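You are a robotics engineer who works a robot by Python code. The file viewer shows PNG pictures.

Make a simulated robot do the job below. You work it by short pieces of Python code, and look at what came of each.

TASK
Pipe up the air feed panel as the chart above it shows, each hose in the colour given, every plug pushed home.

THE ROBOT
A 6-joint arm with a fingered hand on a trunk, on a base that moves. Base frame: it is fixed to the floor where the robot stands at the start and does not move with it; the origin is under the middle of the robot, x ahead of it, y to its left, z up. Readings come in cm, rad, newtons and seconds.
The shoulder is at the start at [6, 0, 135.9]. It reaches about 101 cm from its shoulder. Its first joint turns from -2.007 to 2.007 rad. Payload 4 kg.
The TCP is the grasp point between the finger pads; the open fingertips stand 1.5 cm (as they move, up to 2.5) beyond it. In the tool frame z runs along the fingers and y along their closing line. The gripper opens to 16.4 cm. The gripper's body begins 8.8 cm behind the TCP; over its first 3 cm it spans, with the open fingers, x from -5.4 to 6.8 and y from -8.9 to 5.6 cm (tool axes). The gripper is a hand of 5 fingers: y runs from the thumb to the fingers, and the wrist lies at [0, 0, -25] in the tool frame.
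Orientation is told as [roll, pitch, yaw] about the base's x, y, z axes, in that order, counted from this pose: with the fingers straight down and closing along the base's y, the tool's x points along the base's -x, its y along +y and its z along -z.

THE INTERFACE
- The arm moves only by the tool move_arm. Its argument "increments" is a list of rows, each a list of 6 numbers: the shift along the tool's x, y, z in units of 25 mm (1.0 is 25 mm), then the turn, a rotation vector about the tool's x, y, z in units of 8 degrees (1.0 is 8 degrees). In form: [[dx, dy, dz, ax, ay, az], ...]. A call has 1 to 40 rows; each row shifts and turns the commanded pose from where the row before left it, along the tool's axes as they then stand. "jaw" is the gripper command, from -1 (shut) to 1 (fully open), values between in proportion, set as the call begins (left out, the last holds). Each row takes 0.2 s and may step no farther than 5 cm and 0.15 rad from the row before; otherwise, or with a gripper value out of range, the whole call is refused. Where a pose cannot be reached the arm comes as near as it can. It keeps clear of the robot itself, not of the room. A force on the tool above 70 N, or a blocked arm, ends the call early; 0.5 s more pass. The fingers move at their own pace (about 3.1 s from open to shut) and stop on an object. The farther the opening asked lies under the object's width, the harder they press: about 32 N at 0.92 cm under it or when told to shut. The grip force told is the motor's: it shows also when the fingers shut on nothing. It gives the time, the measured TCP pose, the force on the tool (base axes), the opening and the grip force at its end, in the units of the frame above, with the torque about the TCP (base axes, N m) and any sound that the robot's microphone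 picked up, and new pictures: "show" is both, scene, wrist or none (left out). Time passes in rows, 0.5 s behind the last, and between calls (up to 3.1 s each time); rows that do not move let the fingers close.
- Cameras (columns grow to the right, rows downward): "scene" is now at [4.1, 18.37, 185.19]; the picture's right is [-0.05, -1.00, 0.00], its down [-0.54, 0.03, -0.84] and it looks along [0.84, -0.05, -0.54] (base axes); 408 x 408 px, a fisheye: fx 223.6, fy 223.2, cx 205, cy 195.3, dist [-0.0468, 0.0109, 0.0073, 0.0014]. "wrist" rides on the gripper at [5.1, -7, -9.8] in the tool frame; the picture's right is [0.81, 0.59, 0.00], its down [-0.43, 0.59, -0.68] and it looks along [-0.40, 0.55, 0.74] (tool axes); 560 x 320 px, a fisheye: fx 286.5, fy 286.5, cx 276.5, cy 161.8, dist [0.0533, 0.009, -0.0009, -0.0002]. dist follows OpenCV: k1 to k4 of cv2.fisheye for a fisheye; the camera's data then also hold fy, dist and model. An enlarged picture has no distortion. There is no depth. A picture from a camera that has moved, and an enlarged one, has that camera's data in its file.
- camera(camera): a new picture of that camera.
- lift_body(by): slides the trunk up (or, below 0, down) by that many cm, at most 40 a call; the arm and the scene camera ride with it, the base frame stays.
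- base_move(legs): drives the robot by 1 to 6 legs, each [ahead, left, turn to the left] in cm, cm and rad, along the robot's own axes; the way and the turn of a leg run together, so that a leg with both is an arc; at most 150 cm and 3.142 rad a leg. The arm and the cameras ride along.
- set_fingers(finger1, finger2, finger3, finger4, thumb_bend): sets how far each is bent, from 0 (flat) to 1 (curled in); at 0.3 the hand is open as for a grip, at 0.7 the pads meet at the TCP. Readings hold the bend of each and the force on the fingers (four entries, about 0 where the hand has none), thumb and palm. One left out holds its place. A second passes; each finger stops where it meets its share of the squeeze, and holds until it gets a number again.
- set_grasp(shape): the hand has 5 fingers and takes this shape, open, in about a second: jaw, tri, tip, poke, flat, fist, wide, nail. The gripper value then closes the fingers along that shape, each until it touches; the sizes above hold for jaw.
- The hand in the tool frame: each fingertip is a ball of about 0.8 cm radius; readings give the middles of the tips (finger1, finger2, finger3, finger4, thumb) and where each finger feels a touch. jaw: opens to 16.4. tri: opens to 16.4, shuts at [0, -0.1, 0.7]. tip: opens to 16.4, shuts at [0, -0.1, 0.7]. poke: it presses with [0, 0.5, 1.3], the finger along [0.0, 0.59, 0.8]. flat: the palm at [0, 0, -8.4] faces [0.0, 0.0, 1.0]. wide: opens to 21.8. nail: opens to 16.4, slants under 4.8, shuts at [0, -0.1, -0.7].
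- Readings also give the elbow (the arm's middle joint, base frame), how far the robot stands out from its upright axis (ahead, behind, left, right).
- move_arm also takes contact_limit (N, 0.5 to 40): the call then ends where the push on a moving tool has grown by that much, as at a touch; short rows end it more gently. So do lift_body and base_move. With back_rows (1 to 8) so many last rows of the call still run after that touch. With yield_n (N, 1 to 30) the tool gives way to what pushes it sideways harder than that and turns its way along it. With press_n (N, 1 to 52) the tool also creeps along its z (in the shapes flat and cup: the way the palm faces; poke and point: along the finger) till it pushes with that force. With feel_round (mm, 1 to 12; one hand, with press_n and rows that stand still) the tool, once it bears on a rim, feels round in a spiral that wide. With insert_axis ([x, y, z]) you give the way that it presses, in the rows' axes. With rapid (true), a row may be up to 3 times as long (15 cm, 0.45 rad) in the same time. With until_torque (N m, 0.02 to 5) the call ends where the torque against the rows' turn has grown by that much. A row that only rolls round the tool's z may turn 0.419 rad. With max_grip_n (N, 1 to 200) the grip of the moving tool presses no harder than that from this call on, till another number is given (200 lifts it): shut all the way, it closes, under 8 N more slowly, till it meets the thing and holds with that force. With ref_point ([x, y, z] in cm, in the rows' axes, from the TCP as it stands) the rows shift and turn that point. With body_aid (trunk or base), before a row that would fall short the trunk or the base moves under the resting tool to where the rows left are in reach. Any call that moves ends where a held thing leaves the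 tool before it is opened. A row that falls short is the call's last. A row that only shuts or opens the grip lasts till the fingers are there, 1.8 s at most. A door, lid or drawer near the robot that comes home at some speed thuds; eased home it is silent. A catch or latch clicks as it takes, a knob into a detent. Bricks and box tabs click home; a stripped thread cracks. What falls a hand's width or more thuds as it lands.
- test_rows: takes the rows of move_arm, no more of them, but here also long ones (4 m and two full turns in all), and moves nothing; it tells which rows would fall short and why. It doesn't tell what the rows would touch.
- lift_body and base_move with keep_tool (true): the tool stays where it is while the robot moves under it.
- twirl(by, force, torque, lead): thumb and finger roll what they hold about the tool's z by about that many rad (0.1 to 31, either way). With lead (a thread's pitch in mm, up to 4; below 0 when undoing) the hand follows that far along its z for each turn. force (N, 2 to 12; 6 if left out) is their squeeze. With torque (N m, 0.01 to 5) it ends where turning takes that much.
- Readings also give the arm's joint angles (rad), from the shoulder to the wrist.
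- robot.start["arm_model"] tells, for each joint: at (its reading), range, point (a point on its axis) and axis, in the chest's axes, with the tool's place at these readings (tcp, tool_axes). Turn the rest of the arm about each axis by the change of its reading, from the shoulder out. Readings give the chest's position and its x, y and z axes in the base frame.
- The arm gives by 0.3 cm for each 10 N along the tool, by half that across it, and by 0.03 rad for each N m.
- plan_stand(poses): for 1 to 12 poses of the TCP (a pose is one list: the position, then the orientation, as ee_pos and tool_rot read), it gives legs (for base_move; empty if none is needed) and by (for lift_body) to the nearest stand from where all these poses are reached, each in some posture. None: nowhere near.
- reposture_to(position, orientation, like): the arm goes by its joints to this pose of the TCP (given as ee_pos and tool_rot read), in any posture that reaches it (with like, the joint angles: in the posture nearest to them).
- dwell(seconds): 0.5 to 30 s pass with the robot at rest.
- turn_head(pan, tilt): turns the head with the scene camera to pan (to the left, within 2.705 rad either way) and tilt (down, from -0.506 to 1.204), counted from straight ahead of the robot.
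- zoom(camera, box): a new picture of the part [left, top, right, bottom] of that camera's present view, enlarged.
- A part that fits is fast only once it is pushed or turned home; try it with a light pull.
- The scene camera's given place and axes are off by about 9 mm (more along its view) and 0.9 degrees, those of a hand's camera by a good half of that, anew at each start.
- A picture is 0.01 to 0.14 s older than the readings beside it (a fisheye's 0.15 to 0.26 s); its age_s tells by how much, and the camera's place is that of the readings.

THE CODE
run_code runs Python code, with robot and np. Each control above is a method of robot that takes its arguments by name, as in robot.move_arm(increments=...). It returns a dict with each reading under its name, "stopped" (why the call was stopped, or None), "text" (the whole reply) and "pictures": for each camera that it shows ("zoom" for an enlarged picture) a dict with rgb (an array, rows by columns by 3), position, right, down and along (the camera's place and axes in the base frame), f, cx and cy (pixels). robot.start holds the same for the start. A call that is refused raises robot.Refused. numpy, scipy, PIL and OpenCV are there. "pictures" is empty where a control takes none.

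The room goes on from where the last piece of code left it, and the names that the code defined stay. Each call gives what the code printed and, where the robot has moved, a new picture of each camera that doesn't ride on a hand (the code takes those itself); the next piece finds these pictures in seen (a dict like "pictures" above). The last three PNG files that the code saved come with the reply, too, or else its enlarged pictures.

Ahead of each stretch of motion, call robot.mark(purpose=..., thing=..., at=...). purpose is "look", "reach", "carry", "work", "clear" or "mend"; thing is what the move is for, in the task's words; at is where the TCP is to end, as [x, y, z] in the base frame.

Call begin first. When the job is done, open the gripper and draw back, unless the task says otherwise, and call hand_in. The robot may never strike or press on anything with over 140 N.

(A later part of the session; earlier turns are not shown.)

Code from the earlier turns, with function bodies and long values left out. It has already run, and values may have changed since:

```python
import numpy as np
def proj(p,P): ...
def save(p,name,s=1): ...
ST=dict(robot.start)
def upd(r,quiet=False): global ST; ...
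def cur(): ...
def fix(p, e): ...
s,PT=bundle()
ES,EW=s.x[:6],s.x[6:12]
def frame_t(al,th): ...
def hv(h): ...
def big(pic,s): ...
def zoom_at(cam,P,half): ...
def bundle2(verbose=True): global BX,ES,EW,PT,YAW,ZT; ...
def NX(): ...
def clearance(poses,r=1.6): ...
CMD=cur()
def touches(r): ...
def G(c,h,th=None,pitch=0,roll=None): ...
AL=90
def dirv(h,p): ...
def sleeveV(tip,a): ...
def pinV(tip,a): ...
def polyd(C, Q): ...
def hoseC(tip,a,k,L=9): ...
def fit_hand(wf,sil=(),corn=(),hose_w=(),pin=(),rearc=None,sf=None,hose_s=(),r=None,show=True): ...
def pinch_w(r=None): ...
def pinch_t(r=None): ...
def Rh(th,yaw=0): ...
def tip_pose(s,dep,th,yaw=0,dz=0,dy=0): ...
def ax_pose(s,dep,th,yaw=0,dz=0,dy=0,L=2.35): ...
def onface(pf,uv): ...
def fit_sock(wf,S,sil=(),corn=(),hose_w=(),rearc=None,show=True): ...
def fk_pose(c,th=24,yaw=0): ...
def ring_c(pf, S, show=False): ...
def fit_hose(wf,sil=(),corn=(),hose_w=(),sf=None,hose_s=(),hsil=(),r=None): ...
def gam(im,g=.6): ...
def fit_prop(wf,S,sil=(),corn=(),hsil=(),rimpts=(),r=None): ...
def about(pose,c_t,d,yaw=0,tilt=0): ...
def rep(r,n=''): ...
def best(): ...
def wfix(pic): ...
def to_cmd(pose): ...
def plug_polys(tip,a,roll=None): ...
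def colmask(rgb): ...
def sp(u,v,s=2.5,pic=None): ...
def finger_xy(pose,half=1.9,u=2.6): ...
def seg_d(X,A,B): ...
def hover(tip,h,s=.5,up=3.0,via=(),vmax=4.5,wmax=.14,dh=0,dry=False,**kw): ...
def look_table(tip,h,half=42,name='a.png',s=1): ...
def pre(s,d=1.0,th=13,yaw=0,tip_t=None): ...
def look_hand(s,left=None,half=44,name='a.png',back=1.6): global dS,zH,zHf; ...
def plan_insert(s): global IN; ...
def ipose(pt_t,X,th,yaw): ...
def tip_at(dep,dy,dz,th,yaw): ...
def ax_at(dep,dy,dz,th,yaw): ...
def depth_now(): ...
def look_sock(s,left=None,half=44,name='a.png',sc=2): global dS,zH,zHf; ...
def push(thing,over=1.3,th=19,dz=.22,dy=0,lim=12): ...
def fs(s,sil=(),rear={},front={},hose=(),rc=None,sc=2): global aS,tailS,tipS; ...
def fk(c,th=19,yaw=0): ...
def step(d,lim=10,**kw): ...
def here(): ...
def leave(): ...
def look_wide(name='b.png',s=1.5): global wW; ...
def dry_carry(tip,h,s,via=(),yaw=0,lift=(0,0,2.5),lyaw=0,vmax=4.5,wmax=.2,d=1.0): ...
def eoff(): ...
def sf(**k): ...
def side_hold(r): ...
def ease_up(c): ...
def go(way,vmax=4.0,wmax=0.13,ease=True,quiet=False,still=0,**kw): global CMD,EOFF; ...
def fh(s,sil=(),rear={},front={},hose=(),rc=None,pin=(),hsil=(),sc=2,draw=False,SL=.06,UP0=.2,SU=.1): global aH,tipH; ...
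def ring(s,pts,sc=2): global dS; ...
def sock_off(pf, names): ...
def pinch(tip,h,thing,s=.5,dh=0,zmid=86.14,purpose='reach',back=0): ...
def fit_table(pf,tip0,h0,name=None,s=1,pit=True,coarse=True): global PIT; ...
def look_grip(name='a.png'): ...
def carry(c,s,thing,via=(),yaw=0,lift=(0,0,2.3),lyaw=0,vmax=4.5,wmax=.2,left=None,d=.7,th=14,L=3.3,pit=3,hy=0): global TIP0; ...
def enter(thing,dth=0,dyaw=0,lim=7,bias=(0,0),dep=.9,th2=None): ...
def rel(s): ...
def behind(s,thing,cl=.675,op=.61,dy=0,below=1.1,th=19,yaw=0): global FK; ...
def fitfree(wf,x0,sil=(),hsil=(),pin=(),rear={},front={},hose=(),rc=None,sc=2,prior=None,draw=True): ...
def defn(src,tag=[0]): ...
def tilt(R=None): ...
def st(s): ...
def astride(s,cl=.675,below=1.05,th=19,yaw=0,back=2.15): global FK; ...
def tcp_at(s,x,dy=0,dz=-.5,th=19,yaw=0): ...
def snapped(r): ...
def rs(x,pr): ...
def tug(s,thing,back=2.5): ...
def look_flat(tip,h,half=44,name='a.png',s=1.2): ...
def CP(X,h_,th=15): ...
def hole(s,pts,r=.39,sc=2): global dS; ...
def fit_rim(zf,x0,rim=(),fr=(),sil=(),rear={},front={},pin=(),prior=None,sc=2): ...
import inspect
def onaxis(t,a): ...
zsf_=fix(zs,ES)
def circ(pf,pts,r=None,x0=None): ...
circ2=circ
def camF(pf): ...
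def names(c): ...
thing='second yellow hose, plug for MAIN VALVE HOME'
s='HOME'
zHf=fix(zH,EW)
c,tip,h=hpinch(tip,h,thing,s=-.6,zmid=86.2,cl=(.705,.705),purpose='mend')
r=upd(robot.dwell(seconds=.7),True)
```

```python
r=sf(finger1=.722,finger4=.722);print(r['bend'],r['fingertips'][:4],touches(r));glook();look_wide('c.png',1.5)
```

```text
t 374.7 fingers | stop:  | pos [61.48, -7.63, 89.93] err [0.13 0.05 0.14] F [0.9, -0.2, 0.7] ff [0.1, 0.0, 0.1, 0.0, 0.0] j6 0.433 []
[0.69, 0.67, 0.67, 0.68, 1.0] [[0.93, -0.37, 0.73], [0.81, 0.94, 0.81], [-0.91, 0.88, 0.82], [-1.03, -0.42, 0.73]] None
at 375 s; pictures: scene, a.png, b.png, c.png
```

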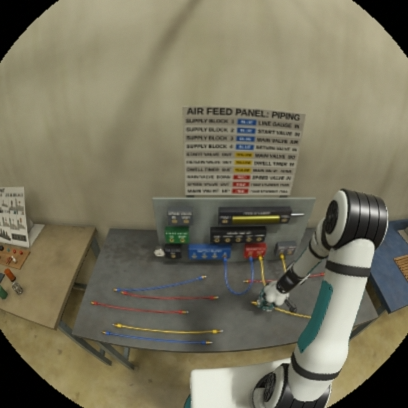

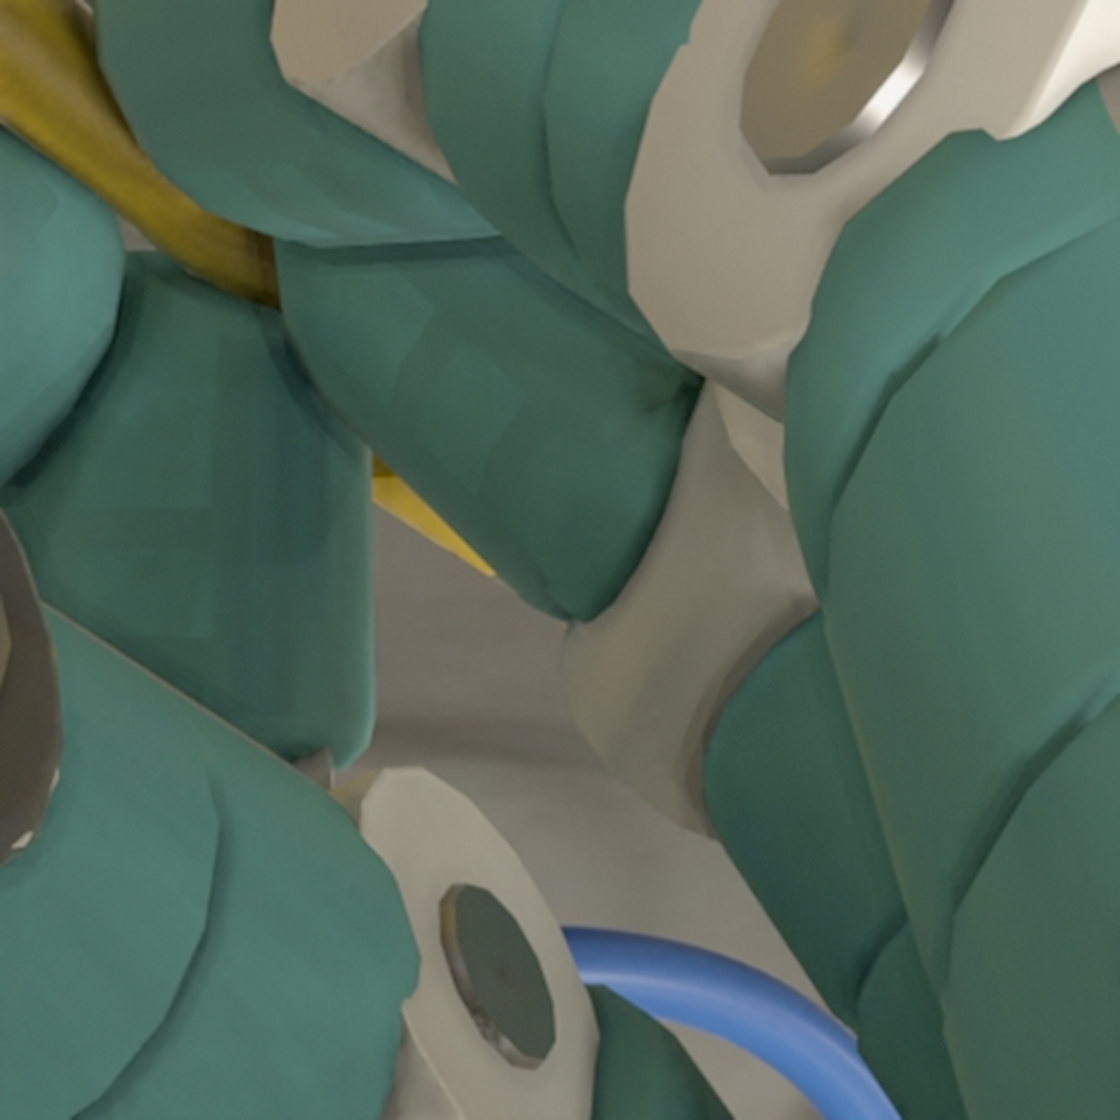

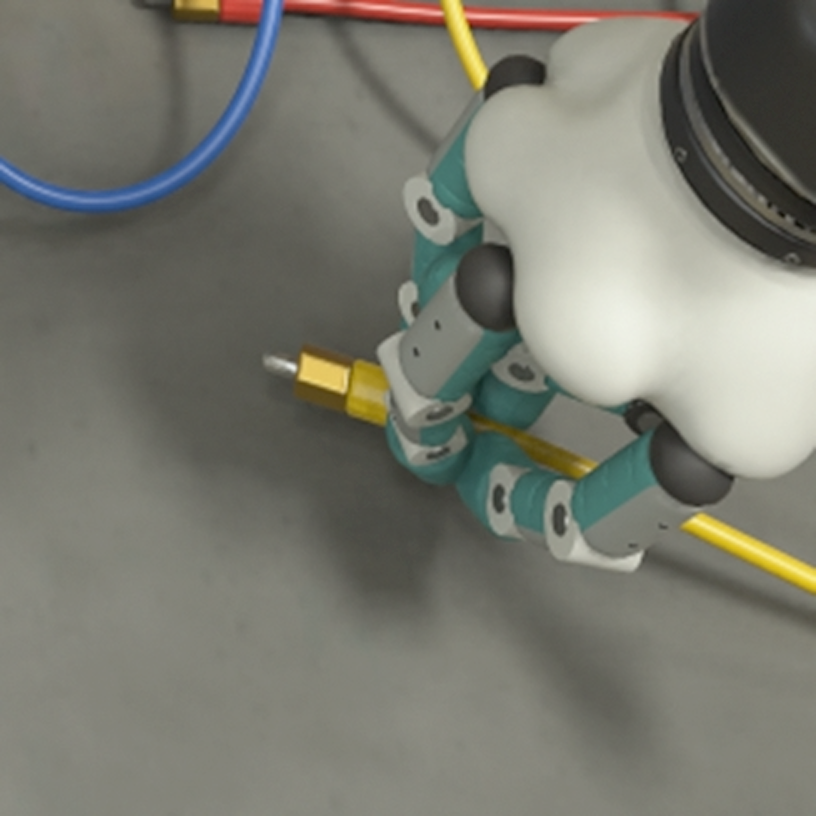

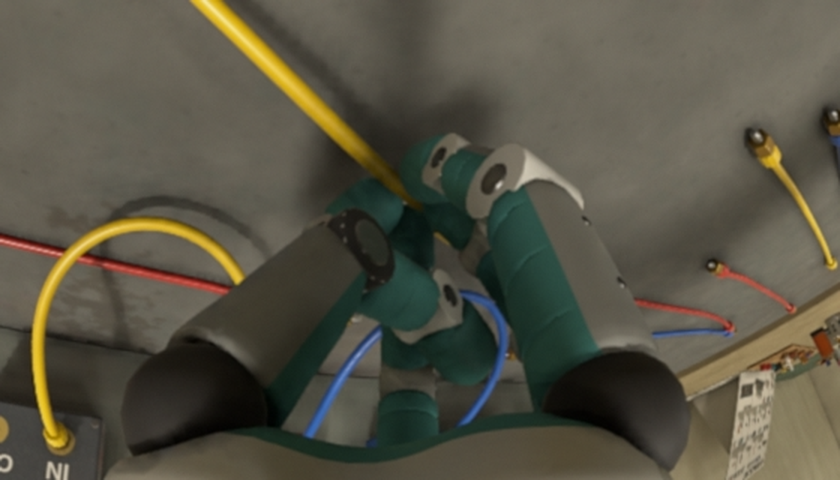

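```python
mid=pinch_w();p,R=cur()
V=[dict(pic=zHf,sil=[(376,502),(420,530),(470,563)],rim=[(375,476),(395,476)],fr=[(492,575)],hose=[(25,60),(215,240)]),
   dict(pic=zsf_,sg=.04,shift=True,pin=[(262,360),(285,357),(280,374)],sil=[(357,360),(378,365),(347,414),(375,423)],hsil=[(305,345),(340,355),(295,398),(330,409)],hose=[(570,465),(710,528),(800,574)])]
t_,a_,H=fit3(V,np.r_[mid+5*hv(h)-[0,0,.6],h+3,-6],UP=(.25,.2),LAT=(0,.1))
print(np.round(((H-p)@R)[2:16:2],2).tolist())
GRIP=dict(tip=R.T@(t_-p),a=R.T@a_,mid=pinch_t());print(GRIP)
print(np.round((proj(zsf_,np.array([p+R@q for q in ST['fingertips'][:4]]))+.5)*2))
```

```text
tip [63.69 -2.19 88.6 ] head 69.9 (in hand 2.1) pitch -3.6 L 4.82 lat -0.03 up 0.49 rms 0.71 sd [0.31 0.19 0.5  4.28 6.71] k [ 0.04  -0.04   0.005 -0.     0.018 -0.003  0.   ] shift [0. 0.]
[[-0.0, 1.07, 1.38], [-0.02, 0.6, 1.23], [-0.03, 0.12, 1.09], [-0.03, -0.36, 0.95], [-0.03, -0.85, 0.82], [-0.01, -1.33, 0.69], [0.01, -1.81, 0.56]]
{'tip': array([0.164, 5.32 , 2.812]), 'a': array([0.037, 0.946, 0.321]), 'mid': array([-0.05 ,  0.91 ,  0.815])}
[[488. 461.]
 [441. 433.]
 [452. 374.]
 [499. 393.]]
at 375 s; pictures: b.png, c.png
```

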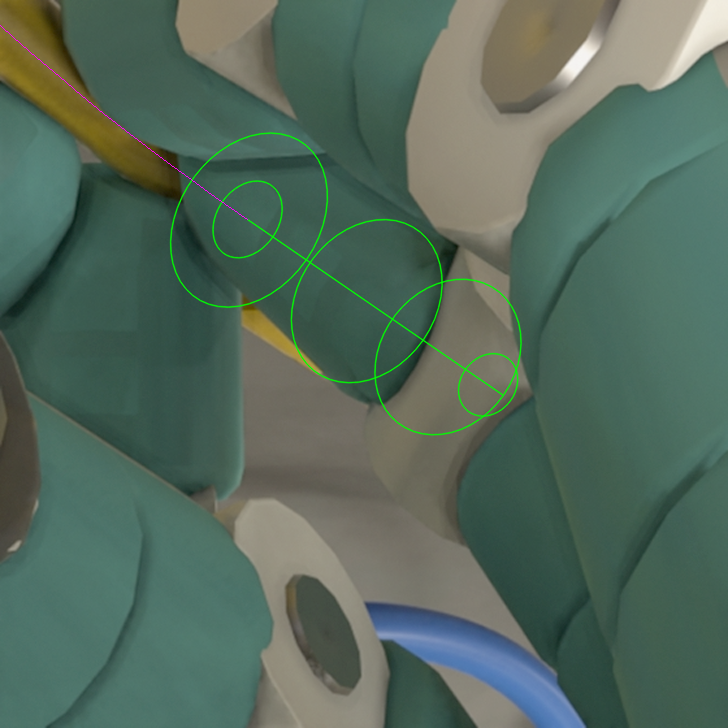

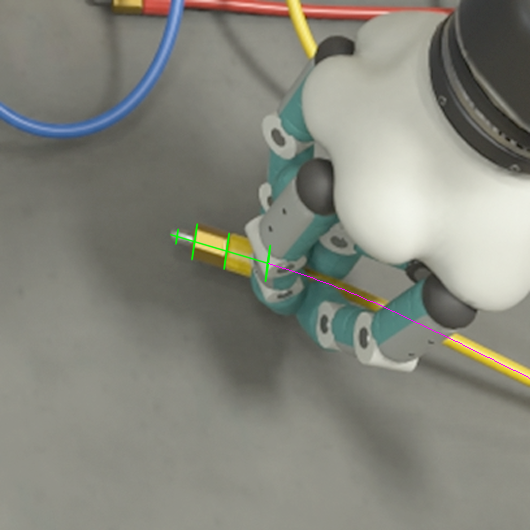

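```python
t_,a_,H=fit3(V,np.r_[mid+5*hv(h)-[0,0,.6],h+3,-6],UP=(.3,.08),LAT=(0,.08),draw=False)
GRIP=dict(tip=R.T@(t_-p),a=R.T@a_,mid=pinch_t())
ps=path2([G([64,-7.5,95.5],55,16),G([69,-8,101],32,18)],CMD,3,.12,vz=1.7)
r=run(ps,2);print(r['bend'],r['fingertips'][:4]);glook()
```

```text
tip [63.81 -2.28 88.39] head 67.8 (in hand 0.0) pitch -6.8 L 4.83 lat -0.06 up 0.44 rms 0.75 sd [0.18 0.12 0.29 2.45 3.84] k [ 0.038 -0.032  0.003  0.     0.021 -0.002 -0.   ] shift [ 0.03 -0.  ]
t 377.2 10 | stop:  | pos [67.48, -8.97, 101.22] err [0.17 0.09 0.08] F [0.0, 0.9, -0.4] ff [0.0, 0.0, 0.0, 0.0, 0.0] j6 0.497 []
[0.69, 0.67, 0.67, 0.68, 1.0] [[0.93, -0.37, 0.73], [0.81, 0.94, 0.81], [-0.92, 0.93, 0.86], [-1.03, -0.42, 0.73]]
at 377 s; pictures: scene, a.png, b.png
```

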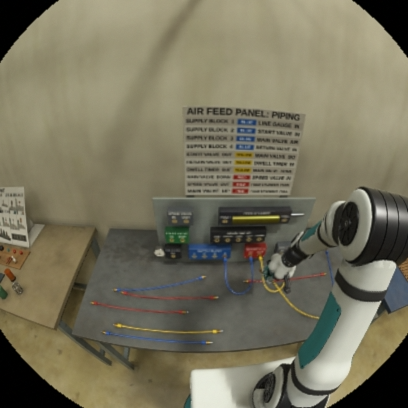

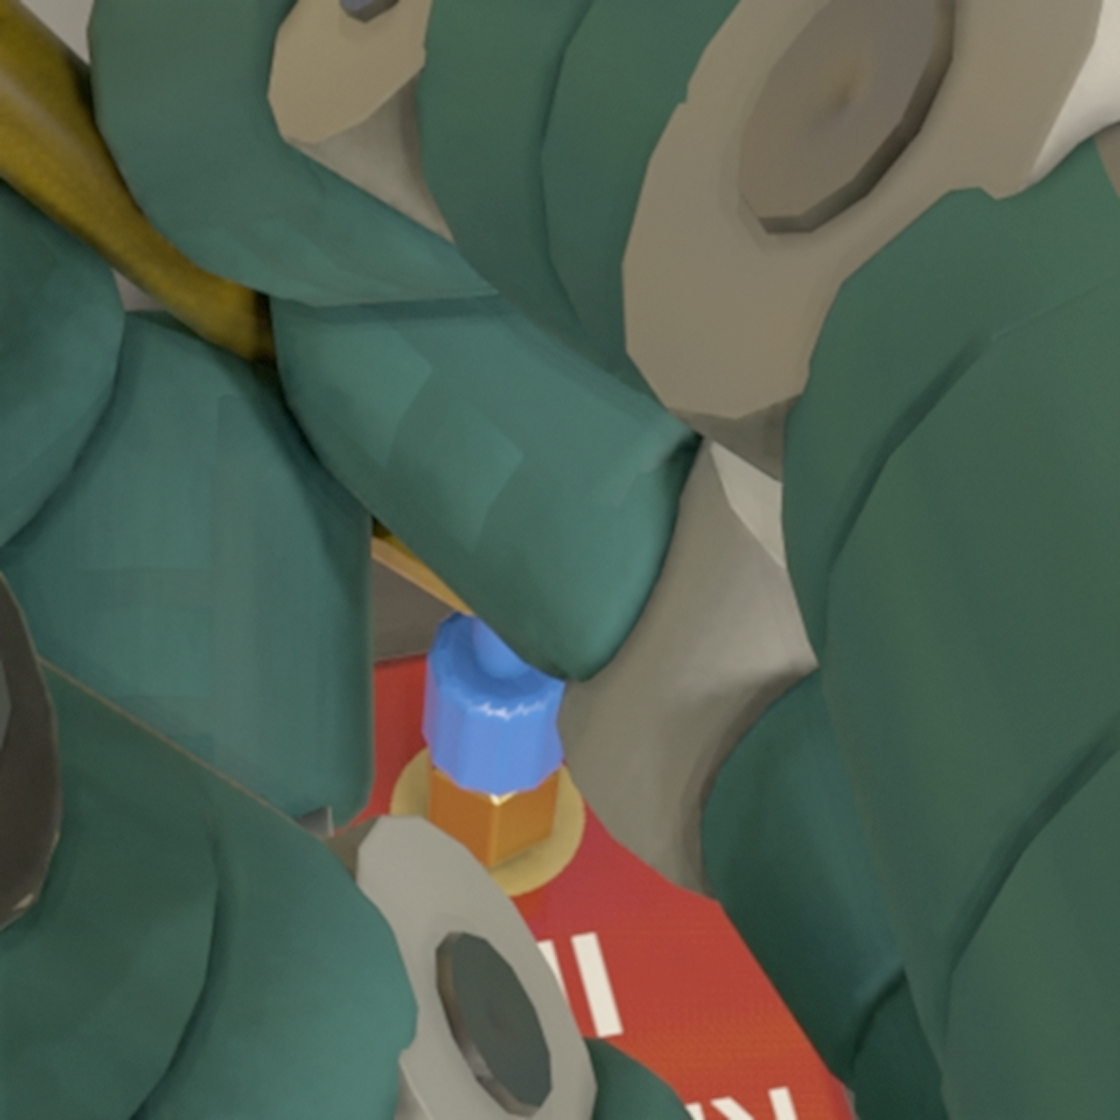

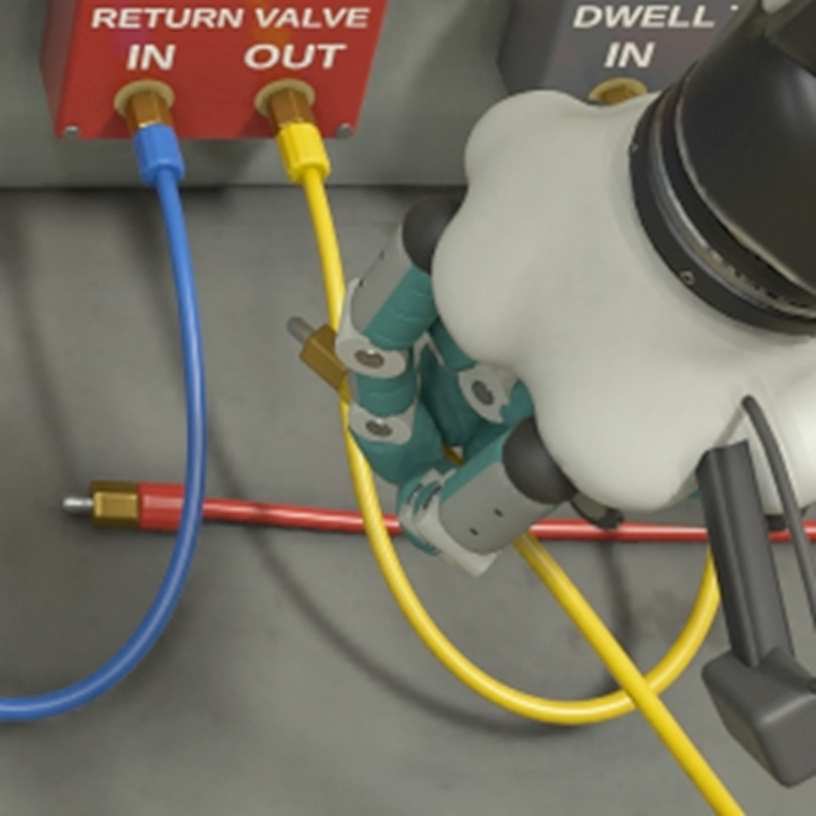

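```python
V_prev=[dict(V[1]),dict(pic=zsf_,sg=.04,shift=True,pin=[(288,319),(301,320),(296,338)],hsil=[(299,354),(325,380),(325,324)])];P_prev=[(p,R),cur()]
r=sf(finger1=.708,finger4=.736);r=upd(robot.dwell(seconds=.5),True);print(r['bend'],r['fingertips'][:4]);glook()
```

```text
t 378.1 fingers | stop:  | pos [67.61, -9.06, 101.23] err [ 0.3  -0.    0.09] F [-0.7, 0.2, 0.3] ff [0.0, 0.0, 0.1, 0.0, 0.0] j6 0.499 []
[0.68, 0.67, 0.67, 0.69, 1.0] [[0.98, -0.41, 0.85], [0.81, 0.94, 0.81], [-0.92, 0.93, 0.86], [-0.93, -0.44, 0.75]]
at 379 s; pictures: scene, a.png, b.png
```

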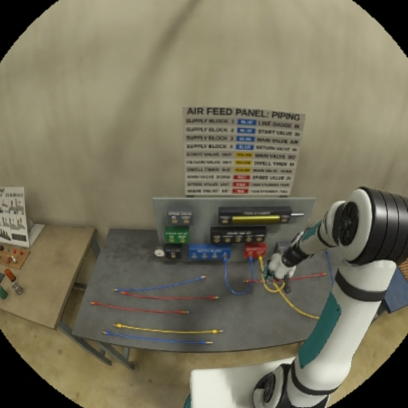

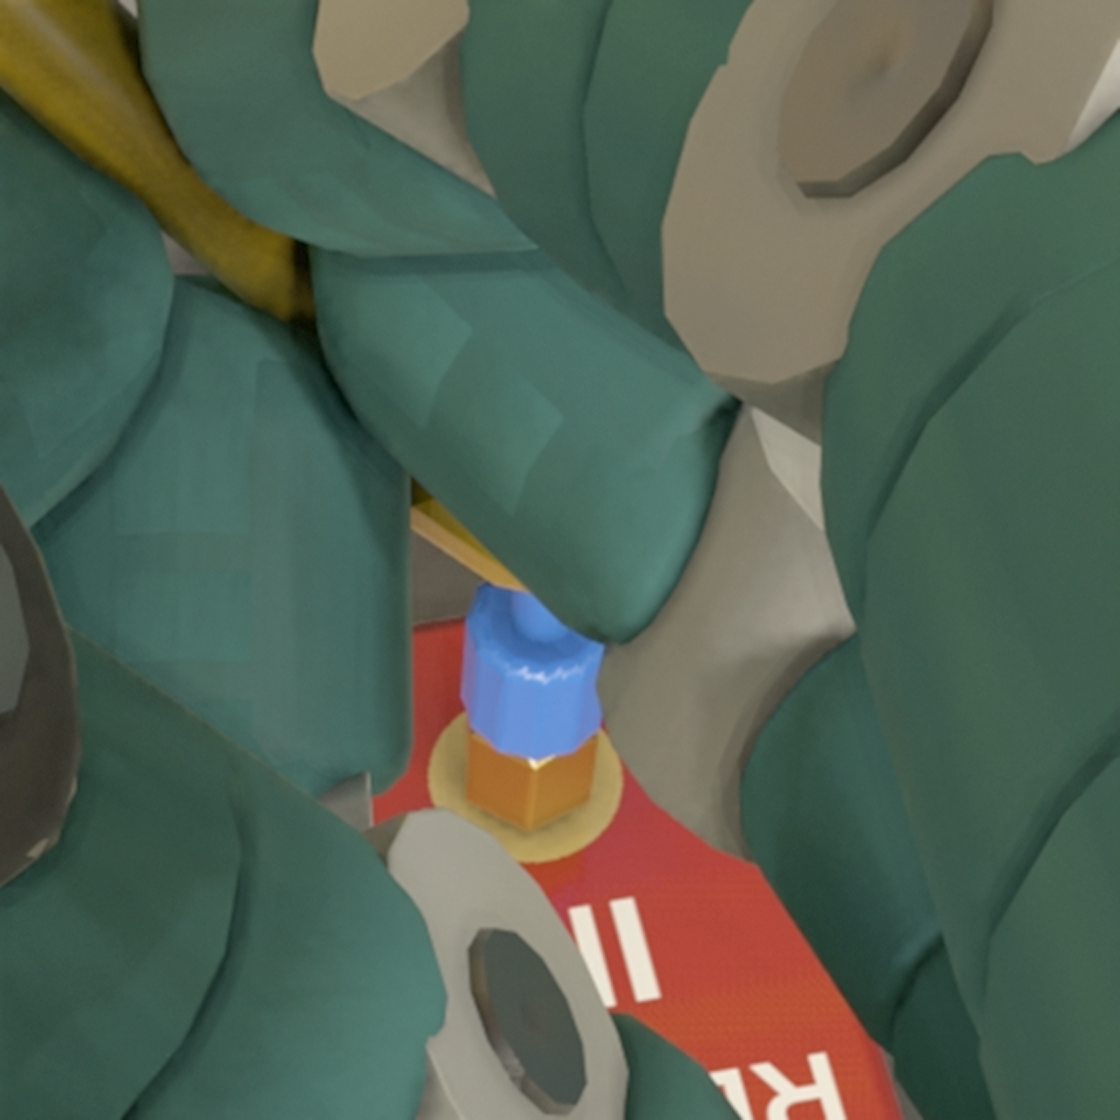

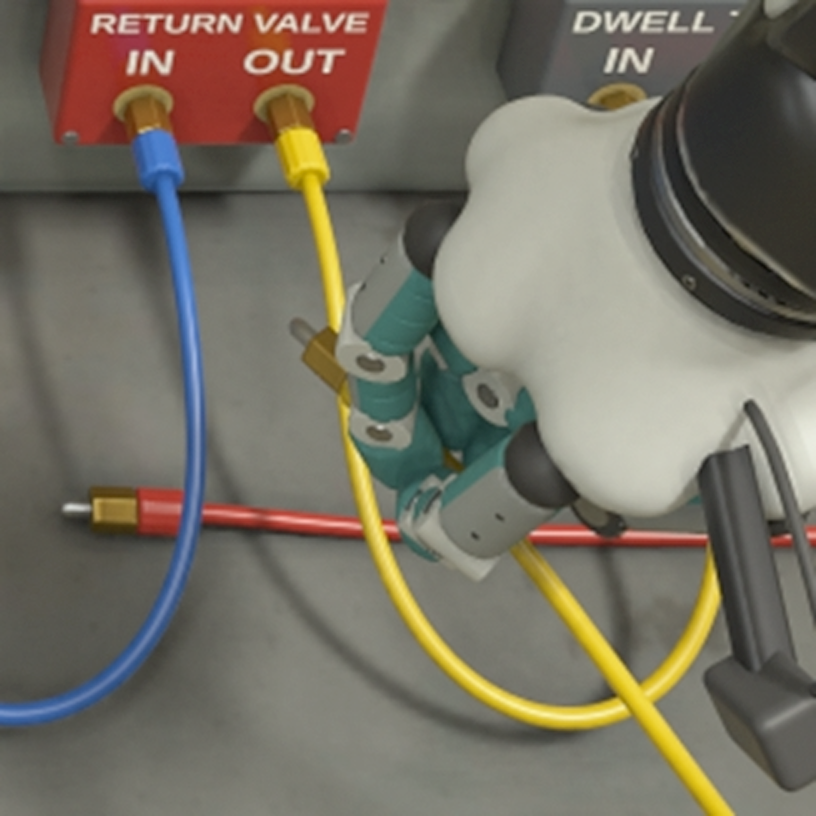

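```python
defn('''
def carrypic(pf,pose):
    p,R=cur();M=R@pose[1].T;q=dict(pf);q['position']=p+M@(pf['position']-pose[0])
    for k in('right','down','along'): q[k]=M@pf[k]
    return q
''')
src=inspect.getsource(fit3).replace("off=x[13:15]*pxcm if v.get('shift') else 0","off=x[11+2*v['shift']:13+2*v['shift']]*pxcm if v.get('shift') else 0").replace("out.append(x[13:15]/.12)","out.append(x[13:17]/.1)").replace("np.zeros(8)","np.zeros(10)").replace(".001,.1,.1])",".001,.1,.1,.1,.1])")
defn(src)
mid=pinch_w();p,R=cur()
v0={k:v for k,v in V_prev[0].items() if k!='hose'};v0['pic']=carrypic(v0['pic'],P_prev[0]);v0['shift']=2;v0['sg']=.06
V=[dict(pic=zHf,sil=[(413,528),(450,556),(487,579)],rim=[(413,504),(428,499)],fr=[(520,589)],hose=[(50,45),(240,255)]),
   dict(pic=zsf_,sg=.04,shift=1,pin=[(290,321),(303,321),(298,341)],hsil=[(301,356),(326,382),(326,326)]),v0]
x0=np.r_[p+R@GRIP['tip'],32,-3]
t_,a_,H=fit3(V,x0,UP=(.3,.15),LAT=(0,.08));print(np.round(R.T@(t_-p),2),tilt())
hd=np.degrees(np.arctan2(*(R@frame_t(AL,13)[:,0])[[1,0]]))
t2,a2,H2=fit3(V,x0,UP=(.3,.15),LAT=(0,.08),draw=False,prior=lambda t,a:[(np.degrees(np.arctan2(a[1],a[0]))-hd+2)/2]);print(np.round(R.T@(t2-p),2))
```

```text
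tip [72.73 -5.85 99.83] head 32.8 (in hand -0.8) pitch -6.1 L 4.96 lat -0.12 up 0.41 rms 0.68 sd [0.14 0.09 0.17 1.44 1.83] k [ 0.037 -0.085 -0.002 -0.     0.021  0.001  0.   ] shift [ 0.03  0.1  -0.13  0.02]
[-0.01  5.3   3.22] 18.10542885975473
tip [72.75 -5.88 99.79] head 32.4 (in hand -1.2) pitch -6.5 L 4.97 lat -0.12 up 0.41 rms 0.68 sd [0.13 0.08 0.16 1.22 1.65] k [ 0.036 -0.081 -0.002 -0.     0.02   0.001  0.   ] shift [ 0.04  0.1  -0.14  0.01]
[-0.04  5.3   3.26]
at 379 s; pictures: b.png, c.png
```

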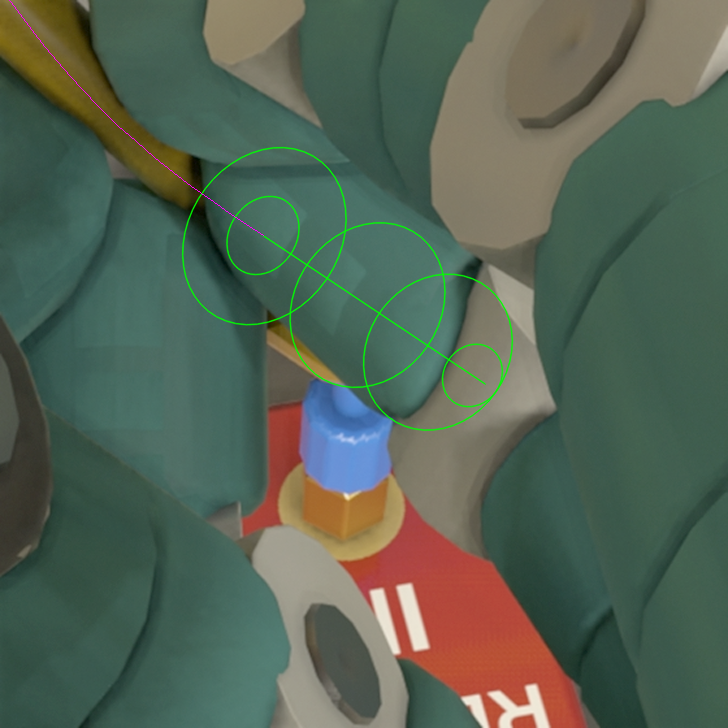

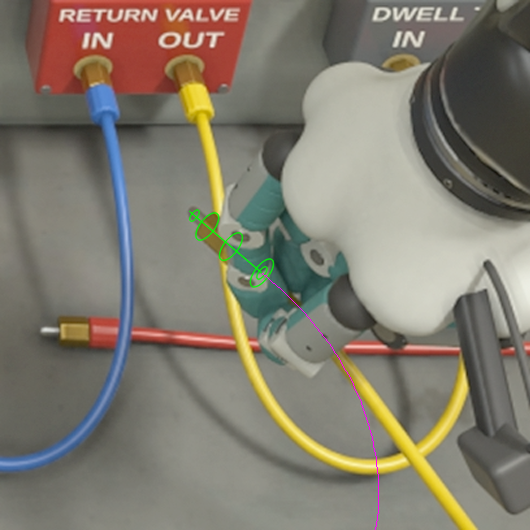

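```python
GRIP=dict(tip=R.T@((t_+t2)/2-p),a=R.T@a2,mid=pinch_t())
r=hcarry(s,thing,[G([74.5,-8.3,104.3],10,22)],pit=0,d=.9)
```

```text
7 rows th 24.6 yaw 1.2 {'table': (15.48, 'f2', 0), 'panel': (8.02, 'f3', 6), 'blocks': (4.62, 'f3', 6), 'barrel': (4.79, 'body', 6)}
t 380.7 9 | stop:  | pos [78.93, -7.93, 104.71] err [ 0.29 -0.06 -0.18] F [0.0, -0.4, -0.2] ff [0.1, 0.0, 0.0, 0.0, 0.1] j6 0.353 []
   tips [[0.81, 0.94, 0.81], [-0.92, 0.93, 0.86]] touch [0, 0] bend [0.67, 0.67] rel [-5.68 -0.05  0.14] tcp -6.87 th 24.4
   no ring
at 381 s; pictures: scene, a.png
```

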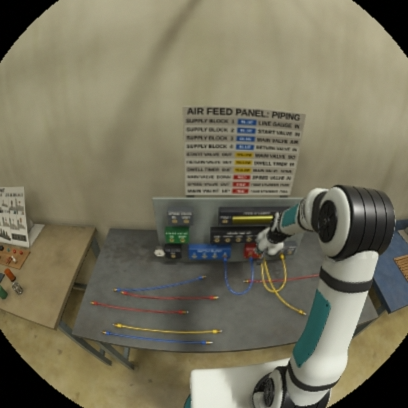

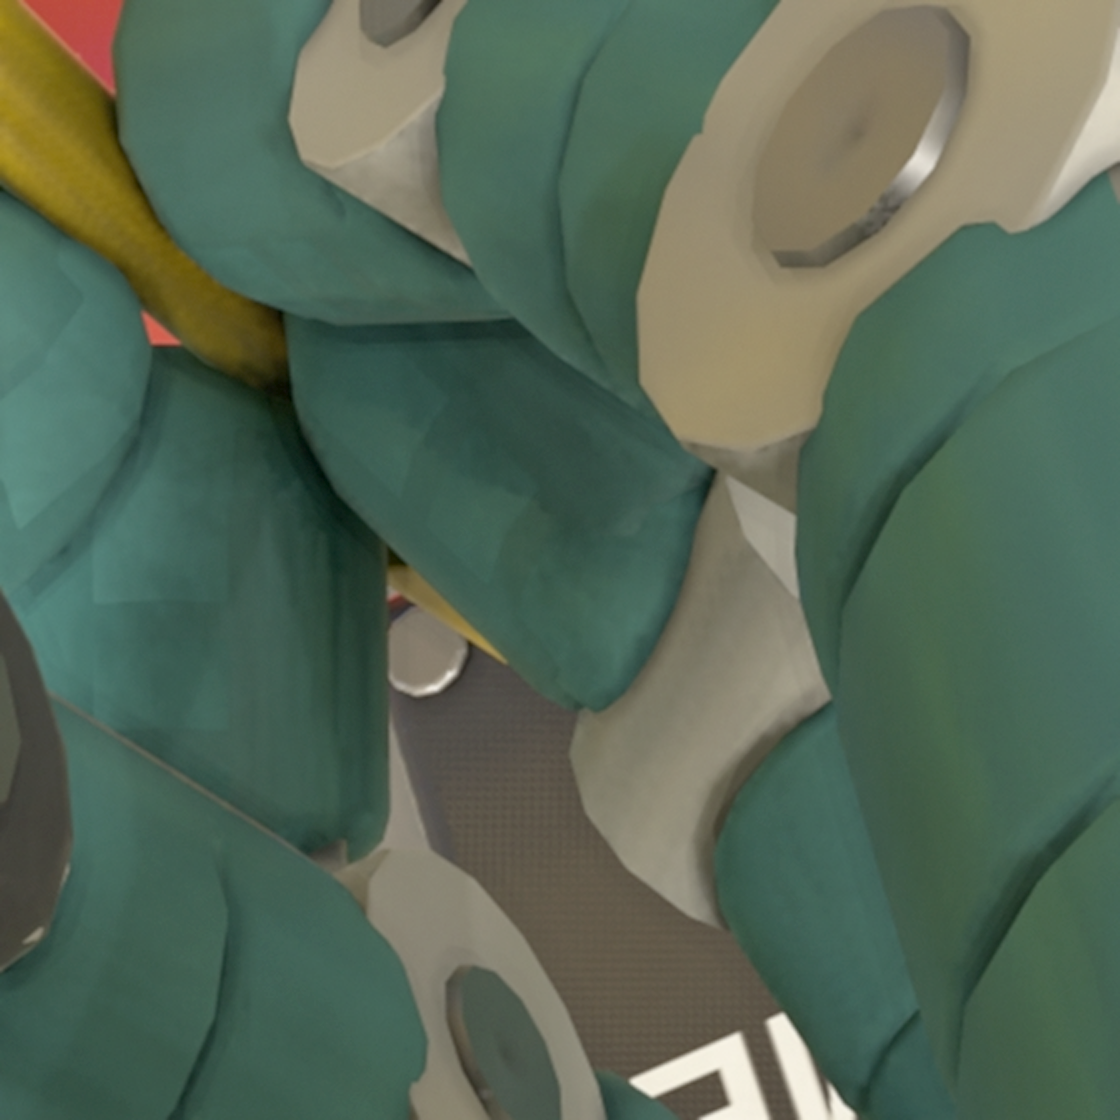

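```python
SCR=np.array([-12.102,92.275])-PT['RVout'][1:]-[.111,.046];print(SCR)
c1=circ2(zHf,[(392,683),(420,697),(450,686),(467,655),(390,628)],.304,PT[s][1:]+SCR);dS=np.r_[0,c1[:2]-PT[s][1:]-SCR];print('dS',dS)
mid=pinch_w();pq,Rq=p,R;p,R=cur()
Vn=[dict(pic=zHf,sil=[(389,586),(440,620),(480,647)],rim=[(390,564),(404,562)],fr=[(505,662)],hose=[(40,120),(215,325)])]+[dict(v,pic=carrypic(v['pic'],(pq,Rq))) for v in V[1:]]
t_,a_,H=fit3(Vn,np.r_[p+R@GRIP['tip'],0,0],UP=(.35,.15),LAT=(-.05,.08),draw=False);print(np.round(R.T@(t_-p),2),np.round(t_-PT[s]-dS,2),np.round(p+R@GRIP['tip']-PT[s]-dS,2))
```

```text
[-2.175 -1.505]
dS [ 0.    -0.146  0.043]
tip [ 84.94  -7.95 104.34] head 2.0 (in hand 0.8) pitch 3.9 L 4.80 lat 0.01 up 0.33 rms 0.87 sd [0.11 0.22 0.32 2.69 3.91] k [ 0.037 -0.047 -0.002 -0.     0.016  0.001  0.   ] shift [ 0.18 -0.07  0.03 -0.15]
[0.   5.32 2.82] [-0.86  0.13  0.1 ] [-0.71  0.1  -0.29]
at 381 s; pictures: none, as the robot has not moved
```

```python
tipH=PT[s]+dS+[-.76,.1,-.13];aH=dirv(np.degrees(YAW)+1,1.5)
r=hin(s,thing,dep=.7);dS_=dS.copy();hlook(s);dS=dS_
```

```text
first move [ 0.3  -0.09  0.13]
t 382.5 7 | stop: stopped in row 6: the force on the tool changed by as much as was aske | pos [79.88, -8.1, 104.9] err [0. 0. 0.] F [-2.0, 0.1, -0.5] ff [0.1, 0.1, 0.0, 0.1, 0.1] j6 0.37 []
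   tips [[0.87, 0.86, 0.83], [-0.76, 0.81, 0.79]] touch [0, 0] bend [0.67, 0.67] rel [-4.83  0.03  0.26] tcp -5.92 th 24.4
   mean None rigid tip [ 0.19 -0.07  0.05]
   no ring
at 383 s; pictures: scene, a.png
```

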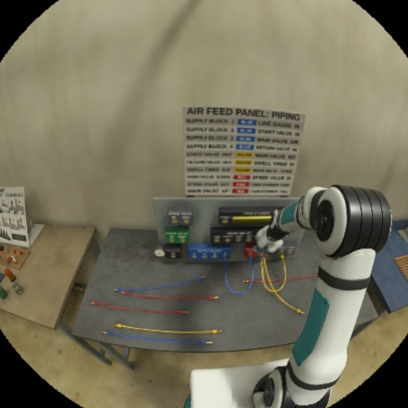

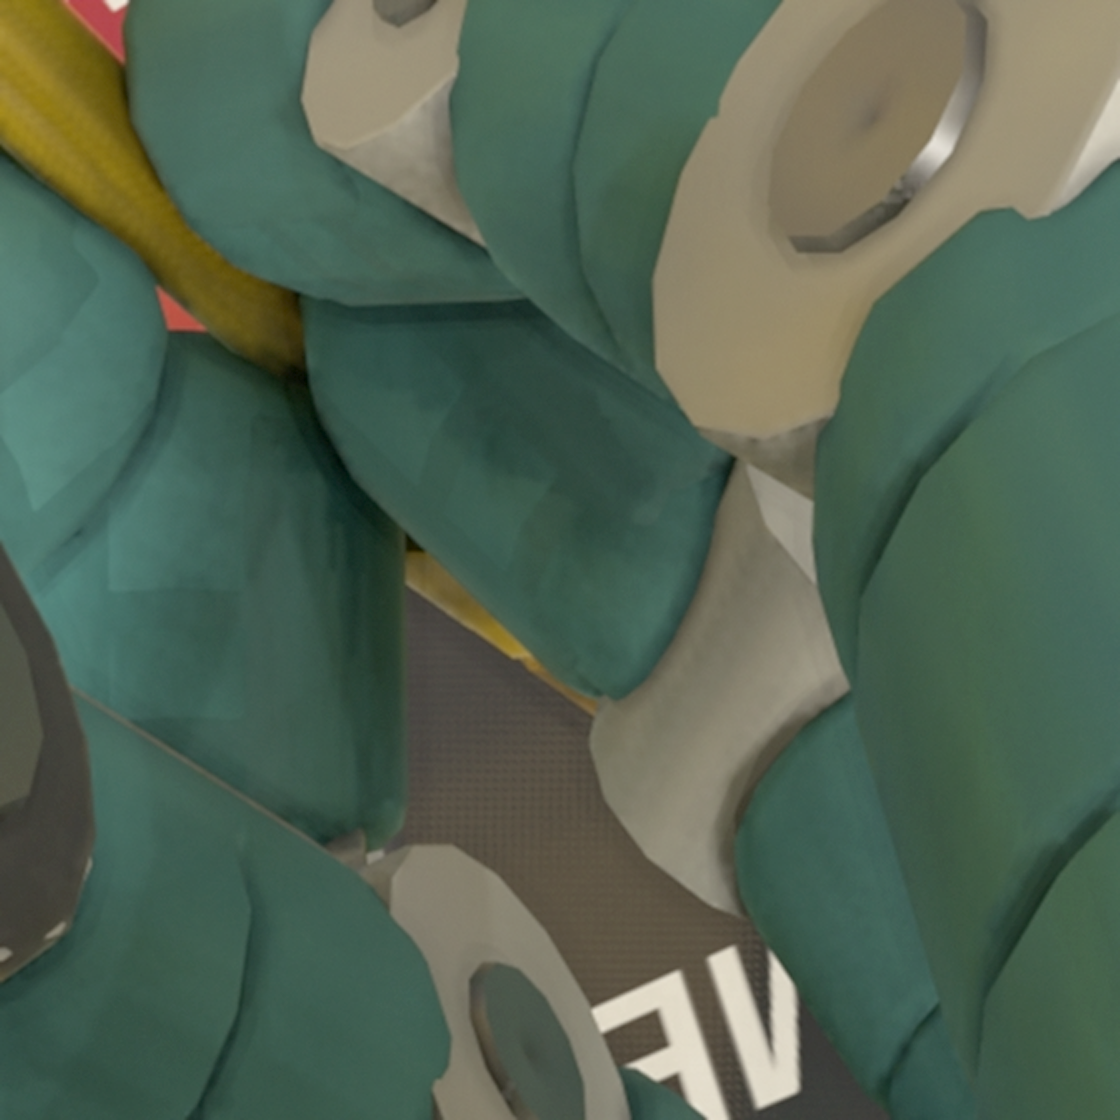

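```python
mid=pinch_w();p,R=cur()
Vc=[dict(pic=zHf,sil=[(407,586),(450,616),(490,642)],rim=[(408,551),(424,551)],fr=[(510,657),(526,657)],hsil=[(524,663),(560,689),(592,714)],hose=[(45,90),(230,305)])]
S=PT[s]+dS
for dep in(0.03,.35):
    t_,a_,H=fit3(Vc,np.r_[p+R@GRIP['tip'],0,0],UP=(.35,.15),LAT=(-.05,.1),draw=dep<.1,prior=lambda t,a:[((t-S)@NX()-dep)/.1]);print(np.round(R.T@(t_-p),2),np.round(t_-S,2))
zs=zoom_at('scene',PT[s]-2*NX(),14);zsf_=fix(zs,ES);save(gam(big(zs,2),.7),'a.png');print((proj(zsf_,np.array([PT[s]]))+.5)*2)
```

```text
tip [ 85.83  -8.07 104.51] head 0.6 (in hand -0.6) pitch 4.6 L 4.84 lat -0.05 up 0.40 rms 0.60 sd [0.09 0.13 0.16 1.69 2.17] k [ 0.036 -0.039 -0.002 -0.     0.014  0.001  0.   ] shift [0. 0. 0. 0.]
[0.05 5.26 2.81] [0.02 0.01 0.27]
tip [ 86.08  -8.2  104.36] head 0.1 (in hand -1.1) pitch 4.4 L 5.08 lat 0.03 up 0.55 rms 0.70 sd [0.12 0.13 0.16 1.66 2.18] k [ 0.034 -0.037 -0.001 -0.     0.014  0.001  0.   ] shift [0. 0. 0. 0.]
[-0.08  5.43  3.05] [ 0.27 -0.12  0.12]
[[385.347 353.453]]
at 383 s; pictures: b.png, a.png
```

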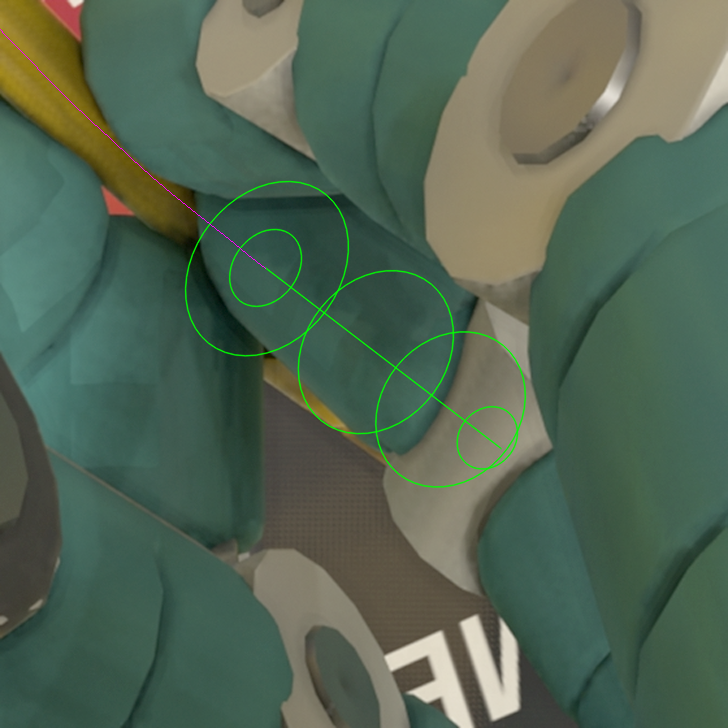

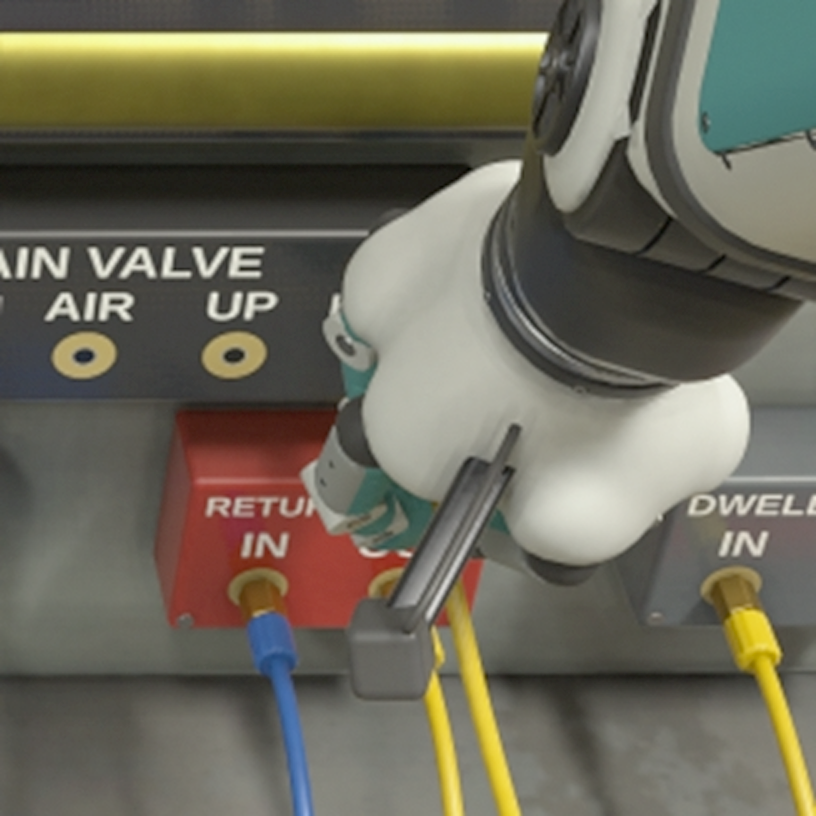

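```python
p0,R_=CMD
robot.mark(purpose='work',thing=thing,at=[float(x) for x in p0+[.7,0,-.3]])
r=go([(p0+[-.25,0,-.15],R_),(p0+[-.2,0,-.32],R_),(p0+[.3,0,-.3],R_),(p0+[.75,0,-.25],R_)],vmax=.3,ease=False,still=2,contact_limit=6);st(s);print(r.get('mean force'));dS_=dS.copy();hlook(s);dS=dS_
```

```text
t 384.4 7 | stop: stopped in row 7: the force on the tool changed by as much as was aske | pos [80.41, -8.05, 104.37] err [0. 0. 0.] F [-3.8, -0.5, -0.6] ff [0.0, 0.0, 0.0, 0.0, 0.0] j6 0.377 []
   tips [[0.93, 0.7, 0.79], [-0.76, 0.81, 0.79]] touch [0, 0] bend [0.68, 0.68] rel [-4.38  0.11 -0.29] tcp -5.39 th 24.1
[-5.47, -0.3, -0.94]
   no ring
at 384 s; pictures: scene, a.png
```

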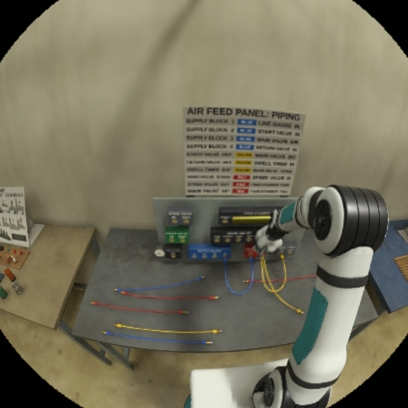

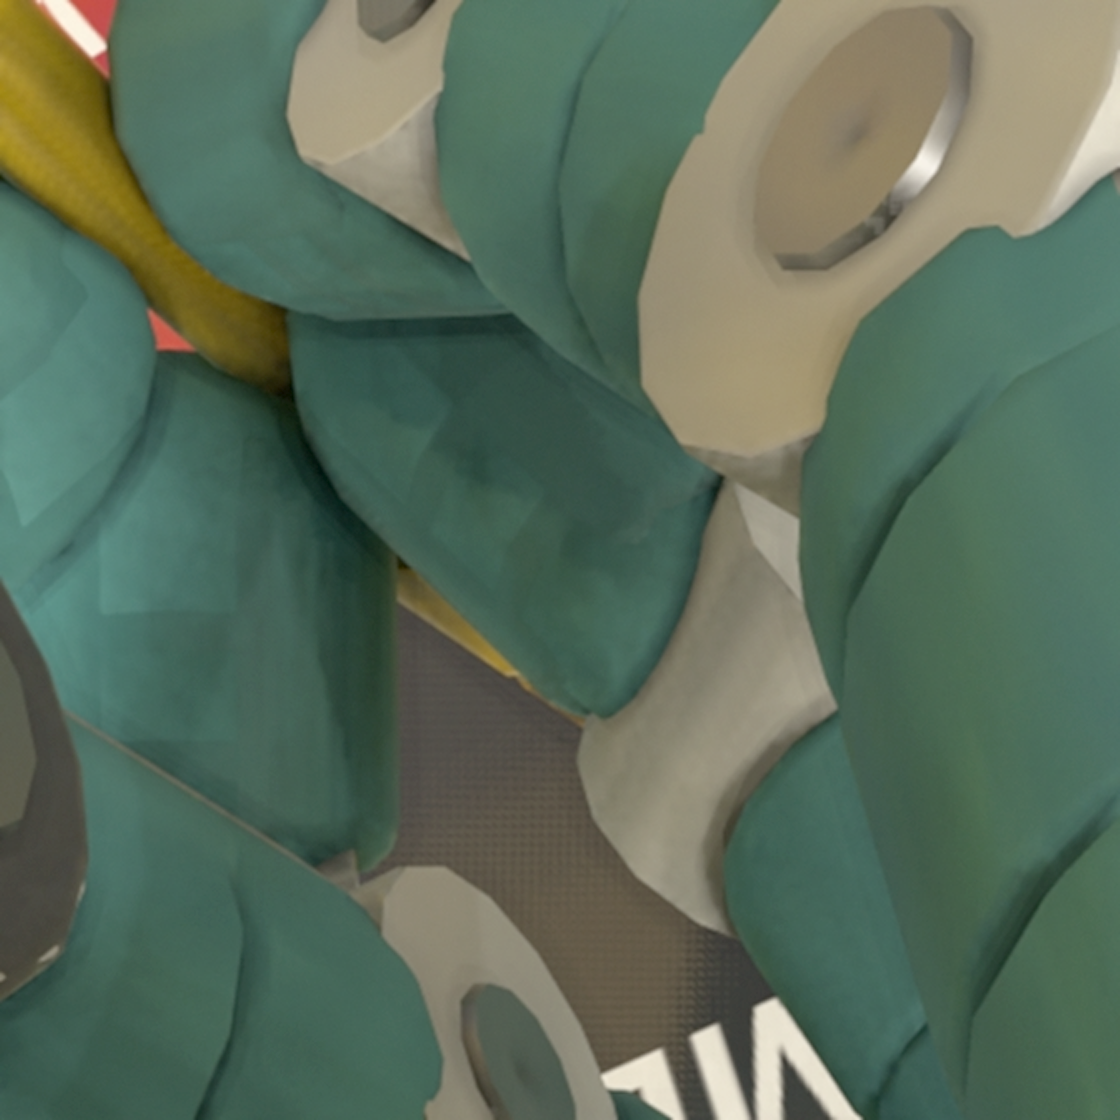

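```python
p0,R_=CMD
way=[(p0+.25*NX()+[0,-.05,.45],R_),(p0+1.7*NX()+[0,-.08,.55],R_)]
print(clearance(way,(1.,1.)))
robot.mark(purpose='work',thing=thing,at=[float(x) for x in way[-1][0]])
r=go(way,vmax=.35,ease=False,contact_limit=14);st(s);print(snapped(r));dS_=dS.copy();hlook(s);dS=dS_
```

```text
{'table': (18.05, 'f4', 0), 'panel': (4.51, 'f3', 1), 'blocks': (1.11, 'f3', 1), 'barrel': (1.23, 'body', 1)}
t 386.1 6 | stop:  | pos [81.4, -8.03, 104.99] err [-0.71  0.14  0.07] F [-15.1, -1.4, -0.6] ff [0.0, 6.5, 9.6, 0.0, 0.1] j6 0.414 ['heard: snap']
   tips [[0.98, 0.41, 0.74], [-0.6, 0.36, 0.67]] touch [[0.87, 0.67, 1.36], [-0.32, 0.85, 1.26]] bend [0.69, 0.7] rel [-3.77  0.24  0.25] tcp -4.40 th 23.5
True
   ring off [0.11 0.06] pts 13 / 16
at 386 s; pictures: scene, a.png
```

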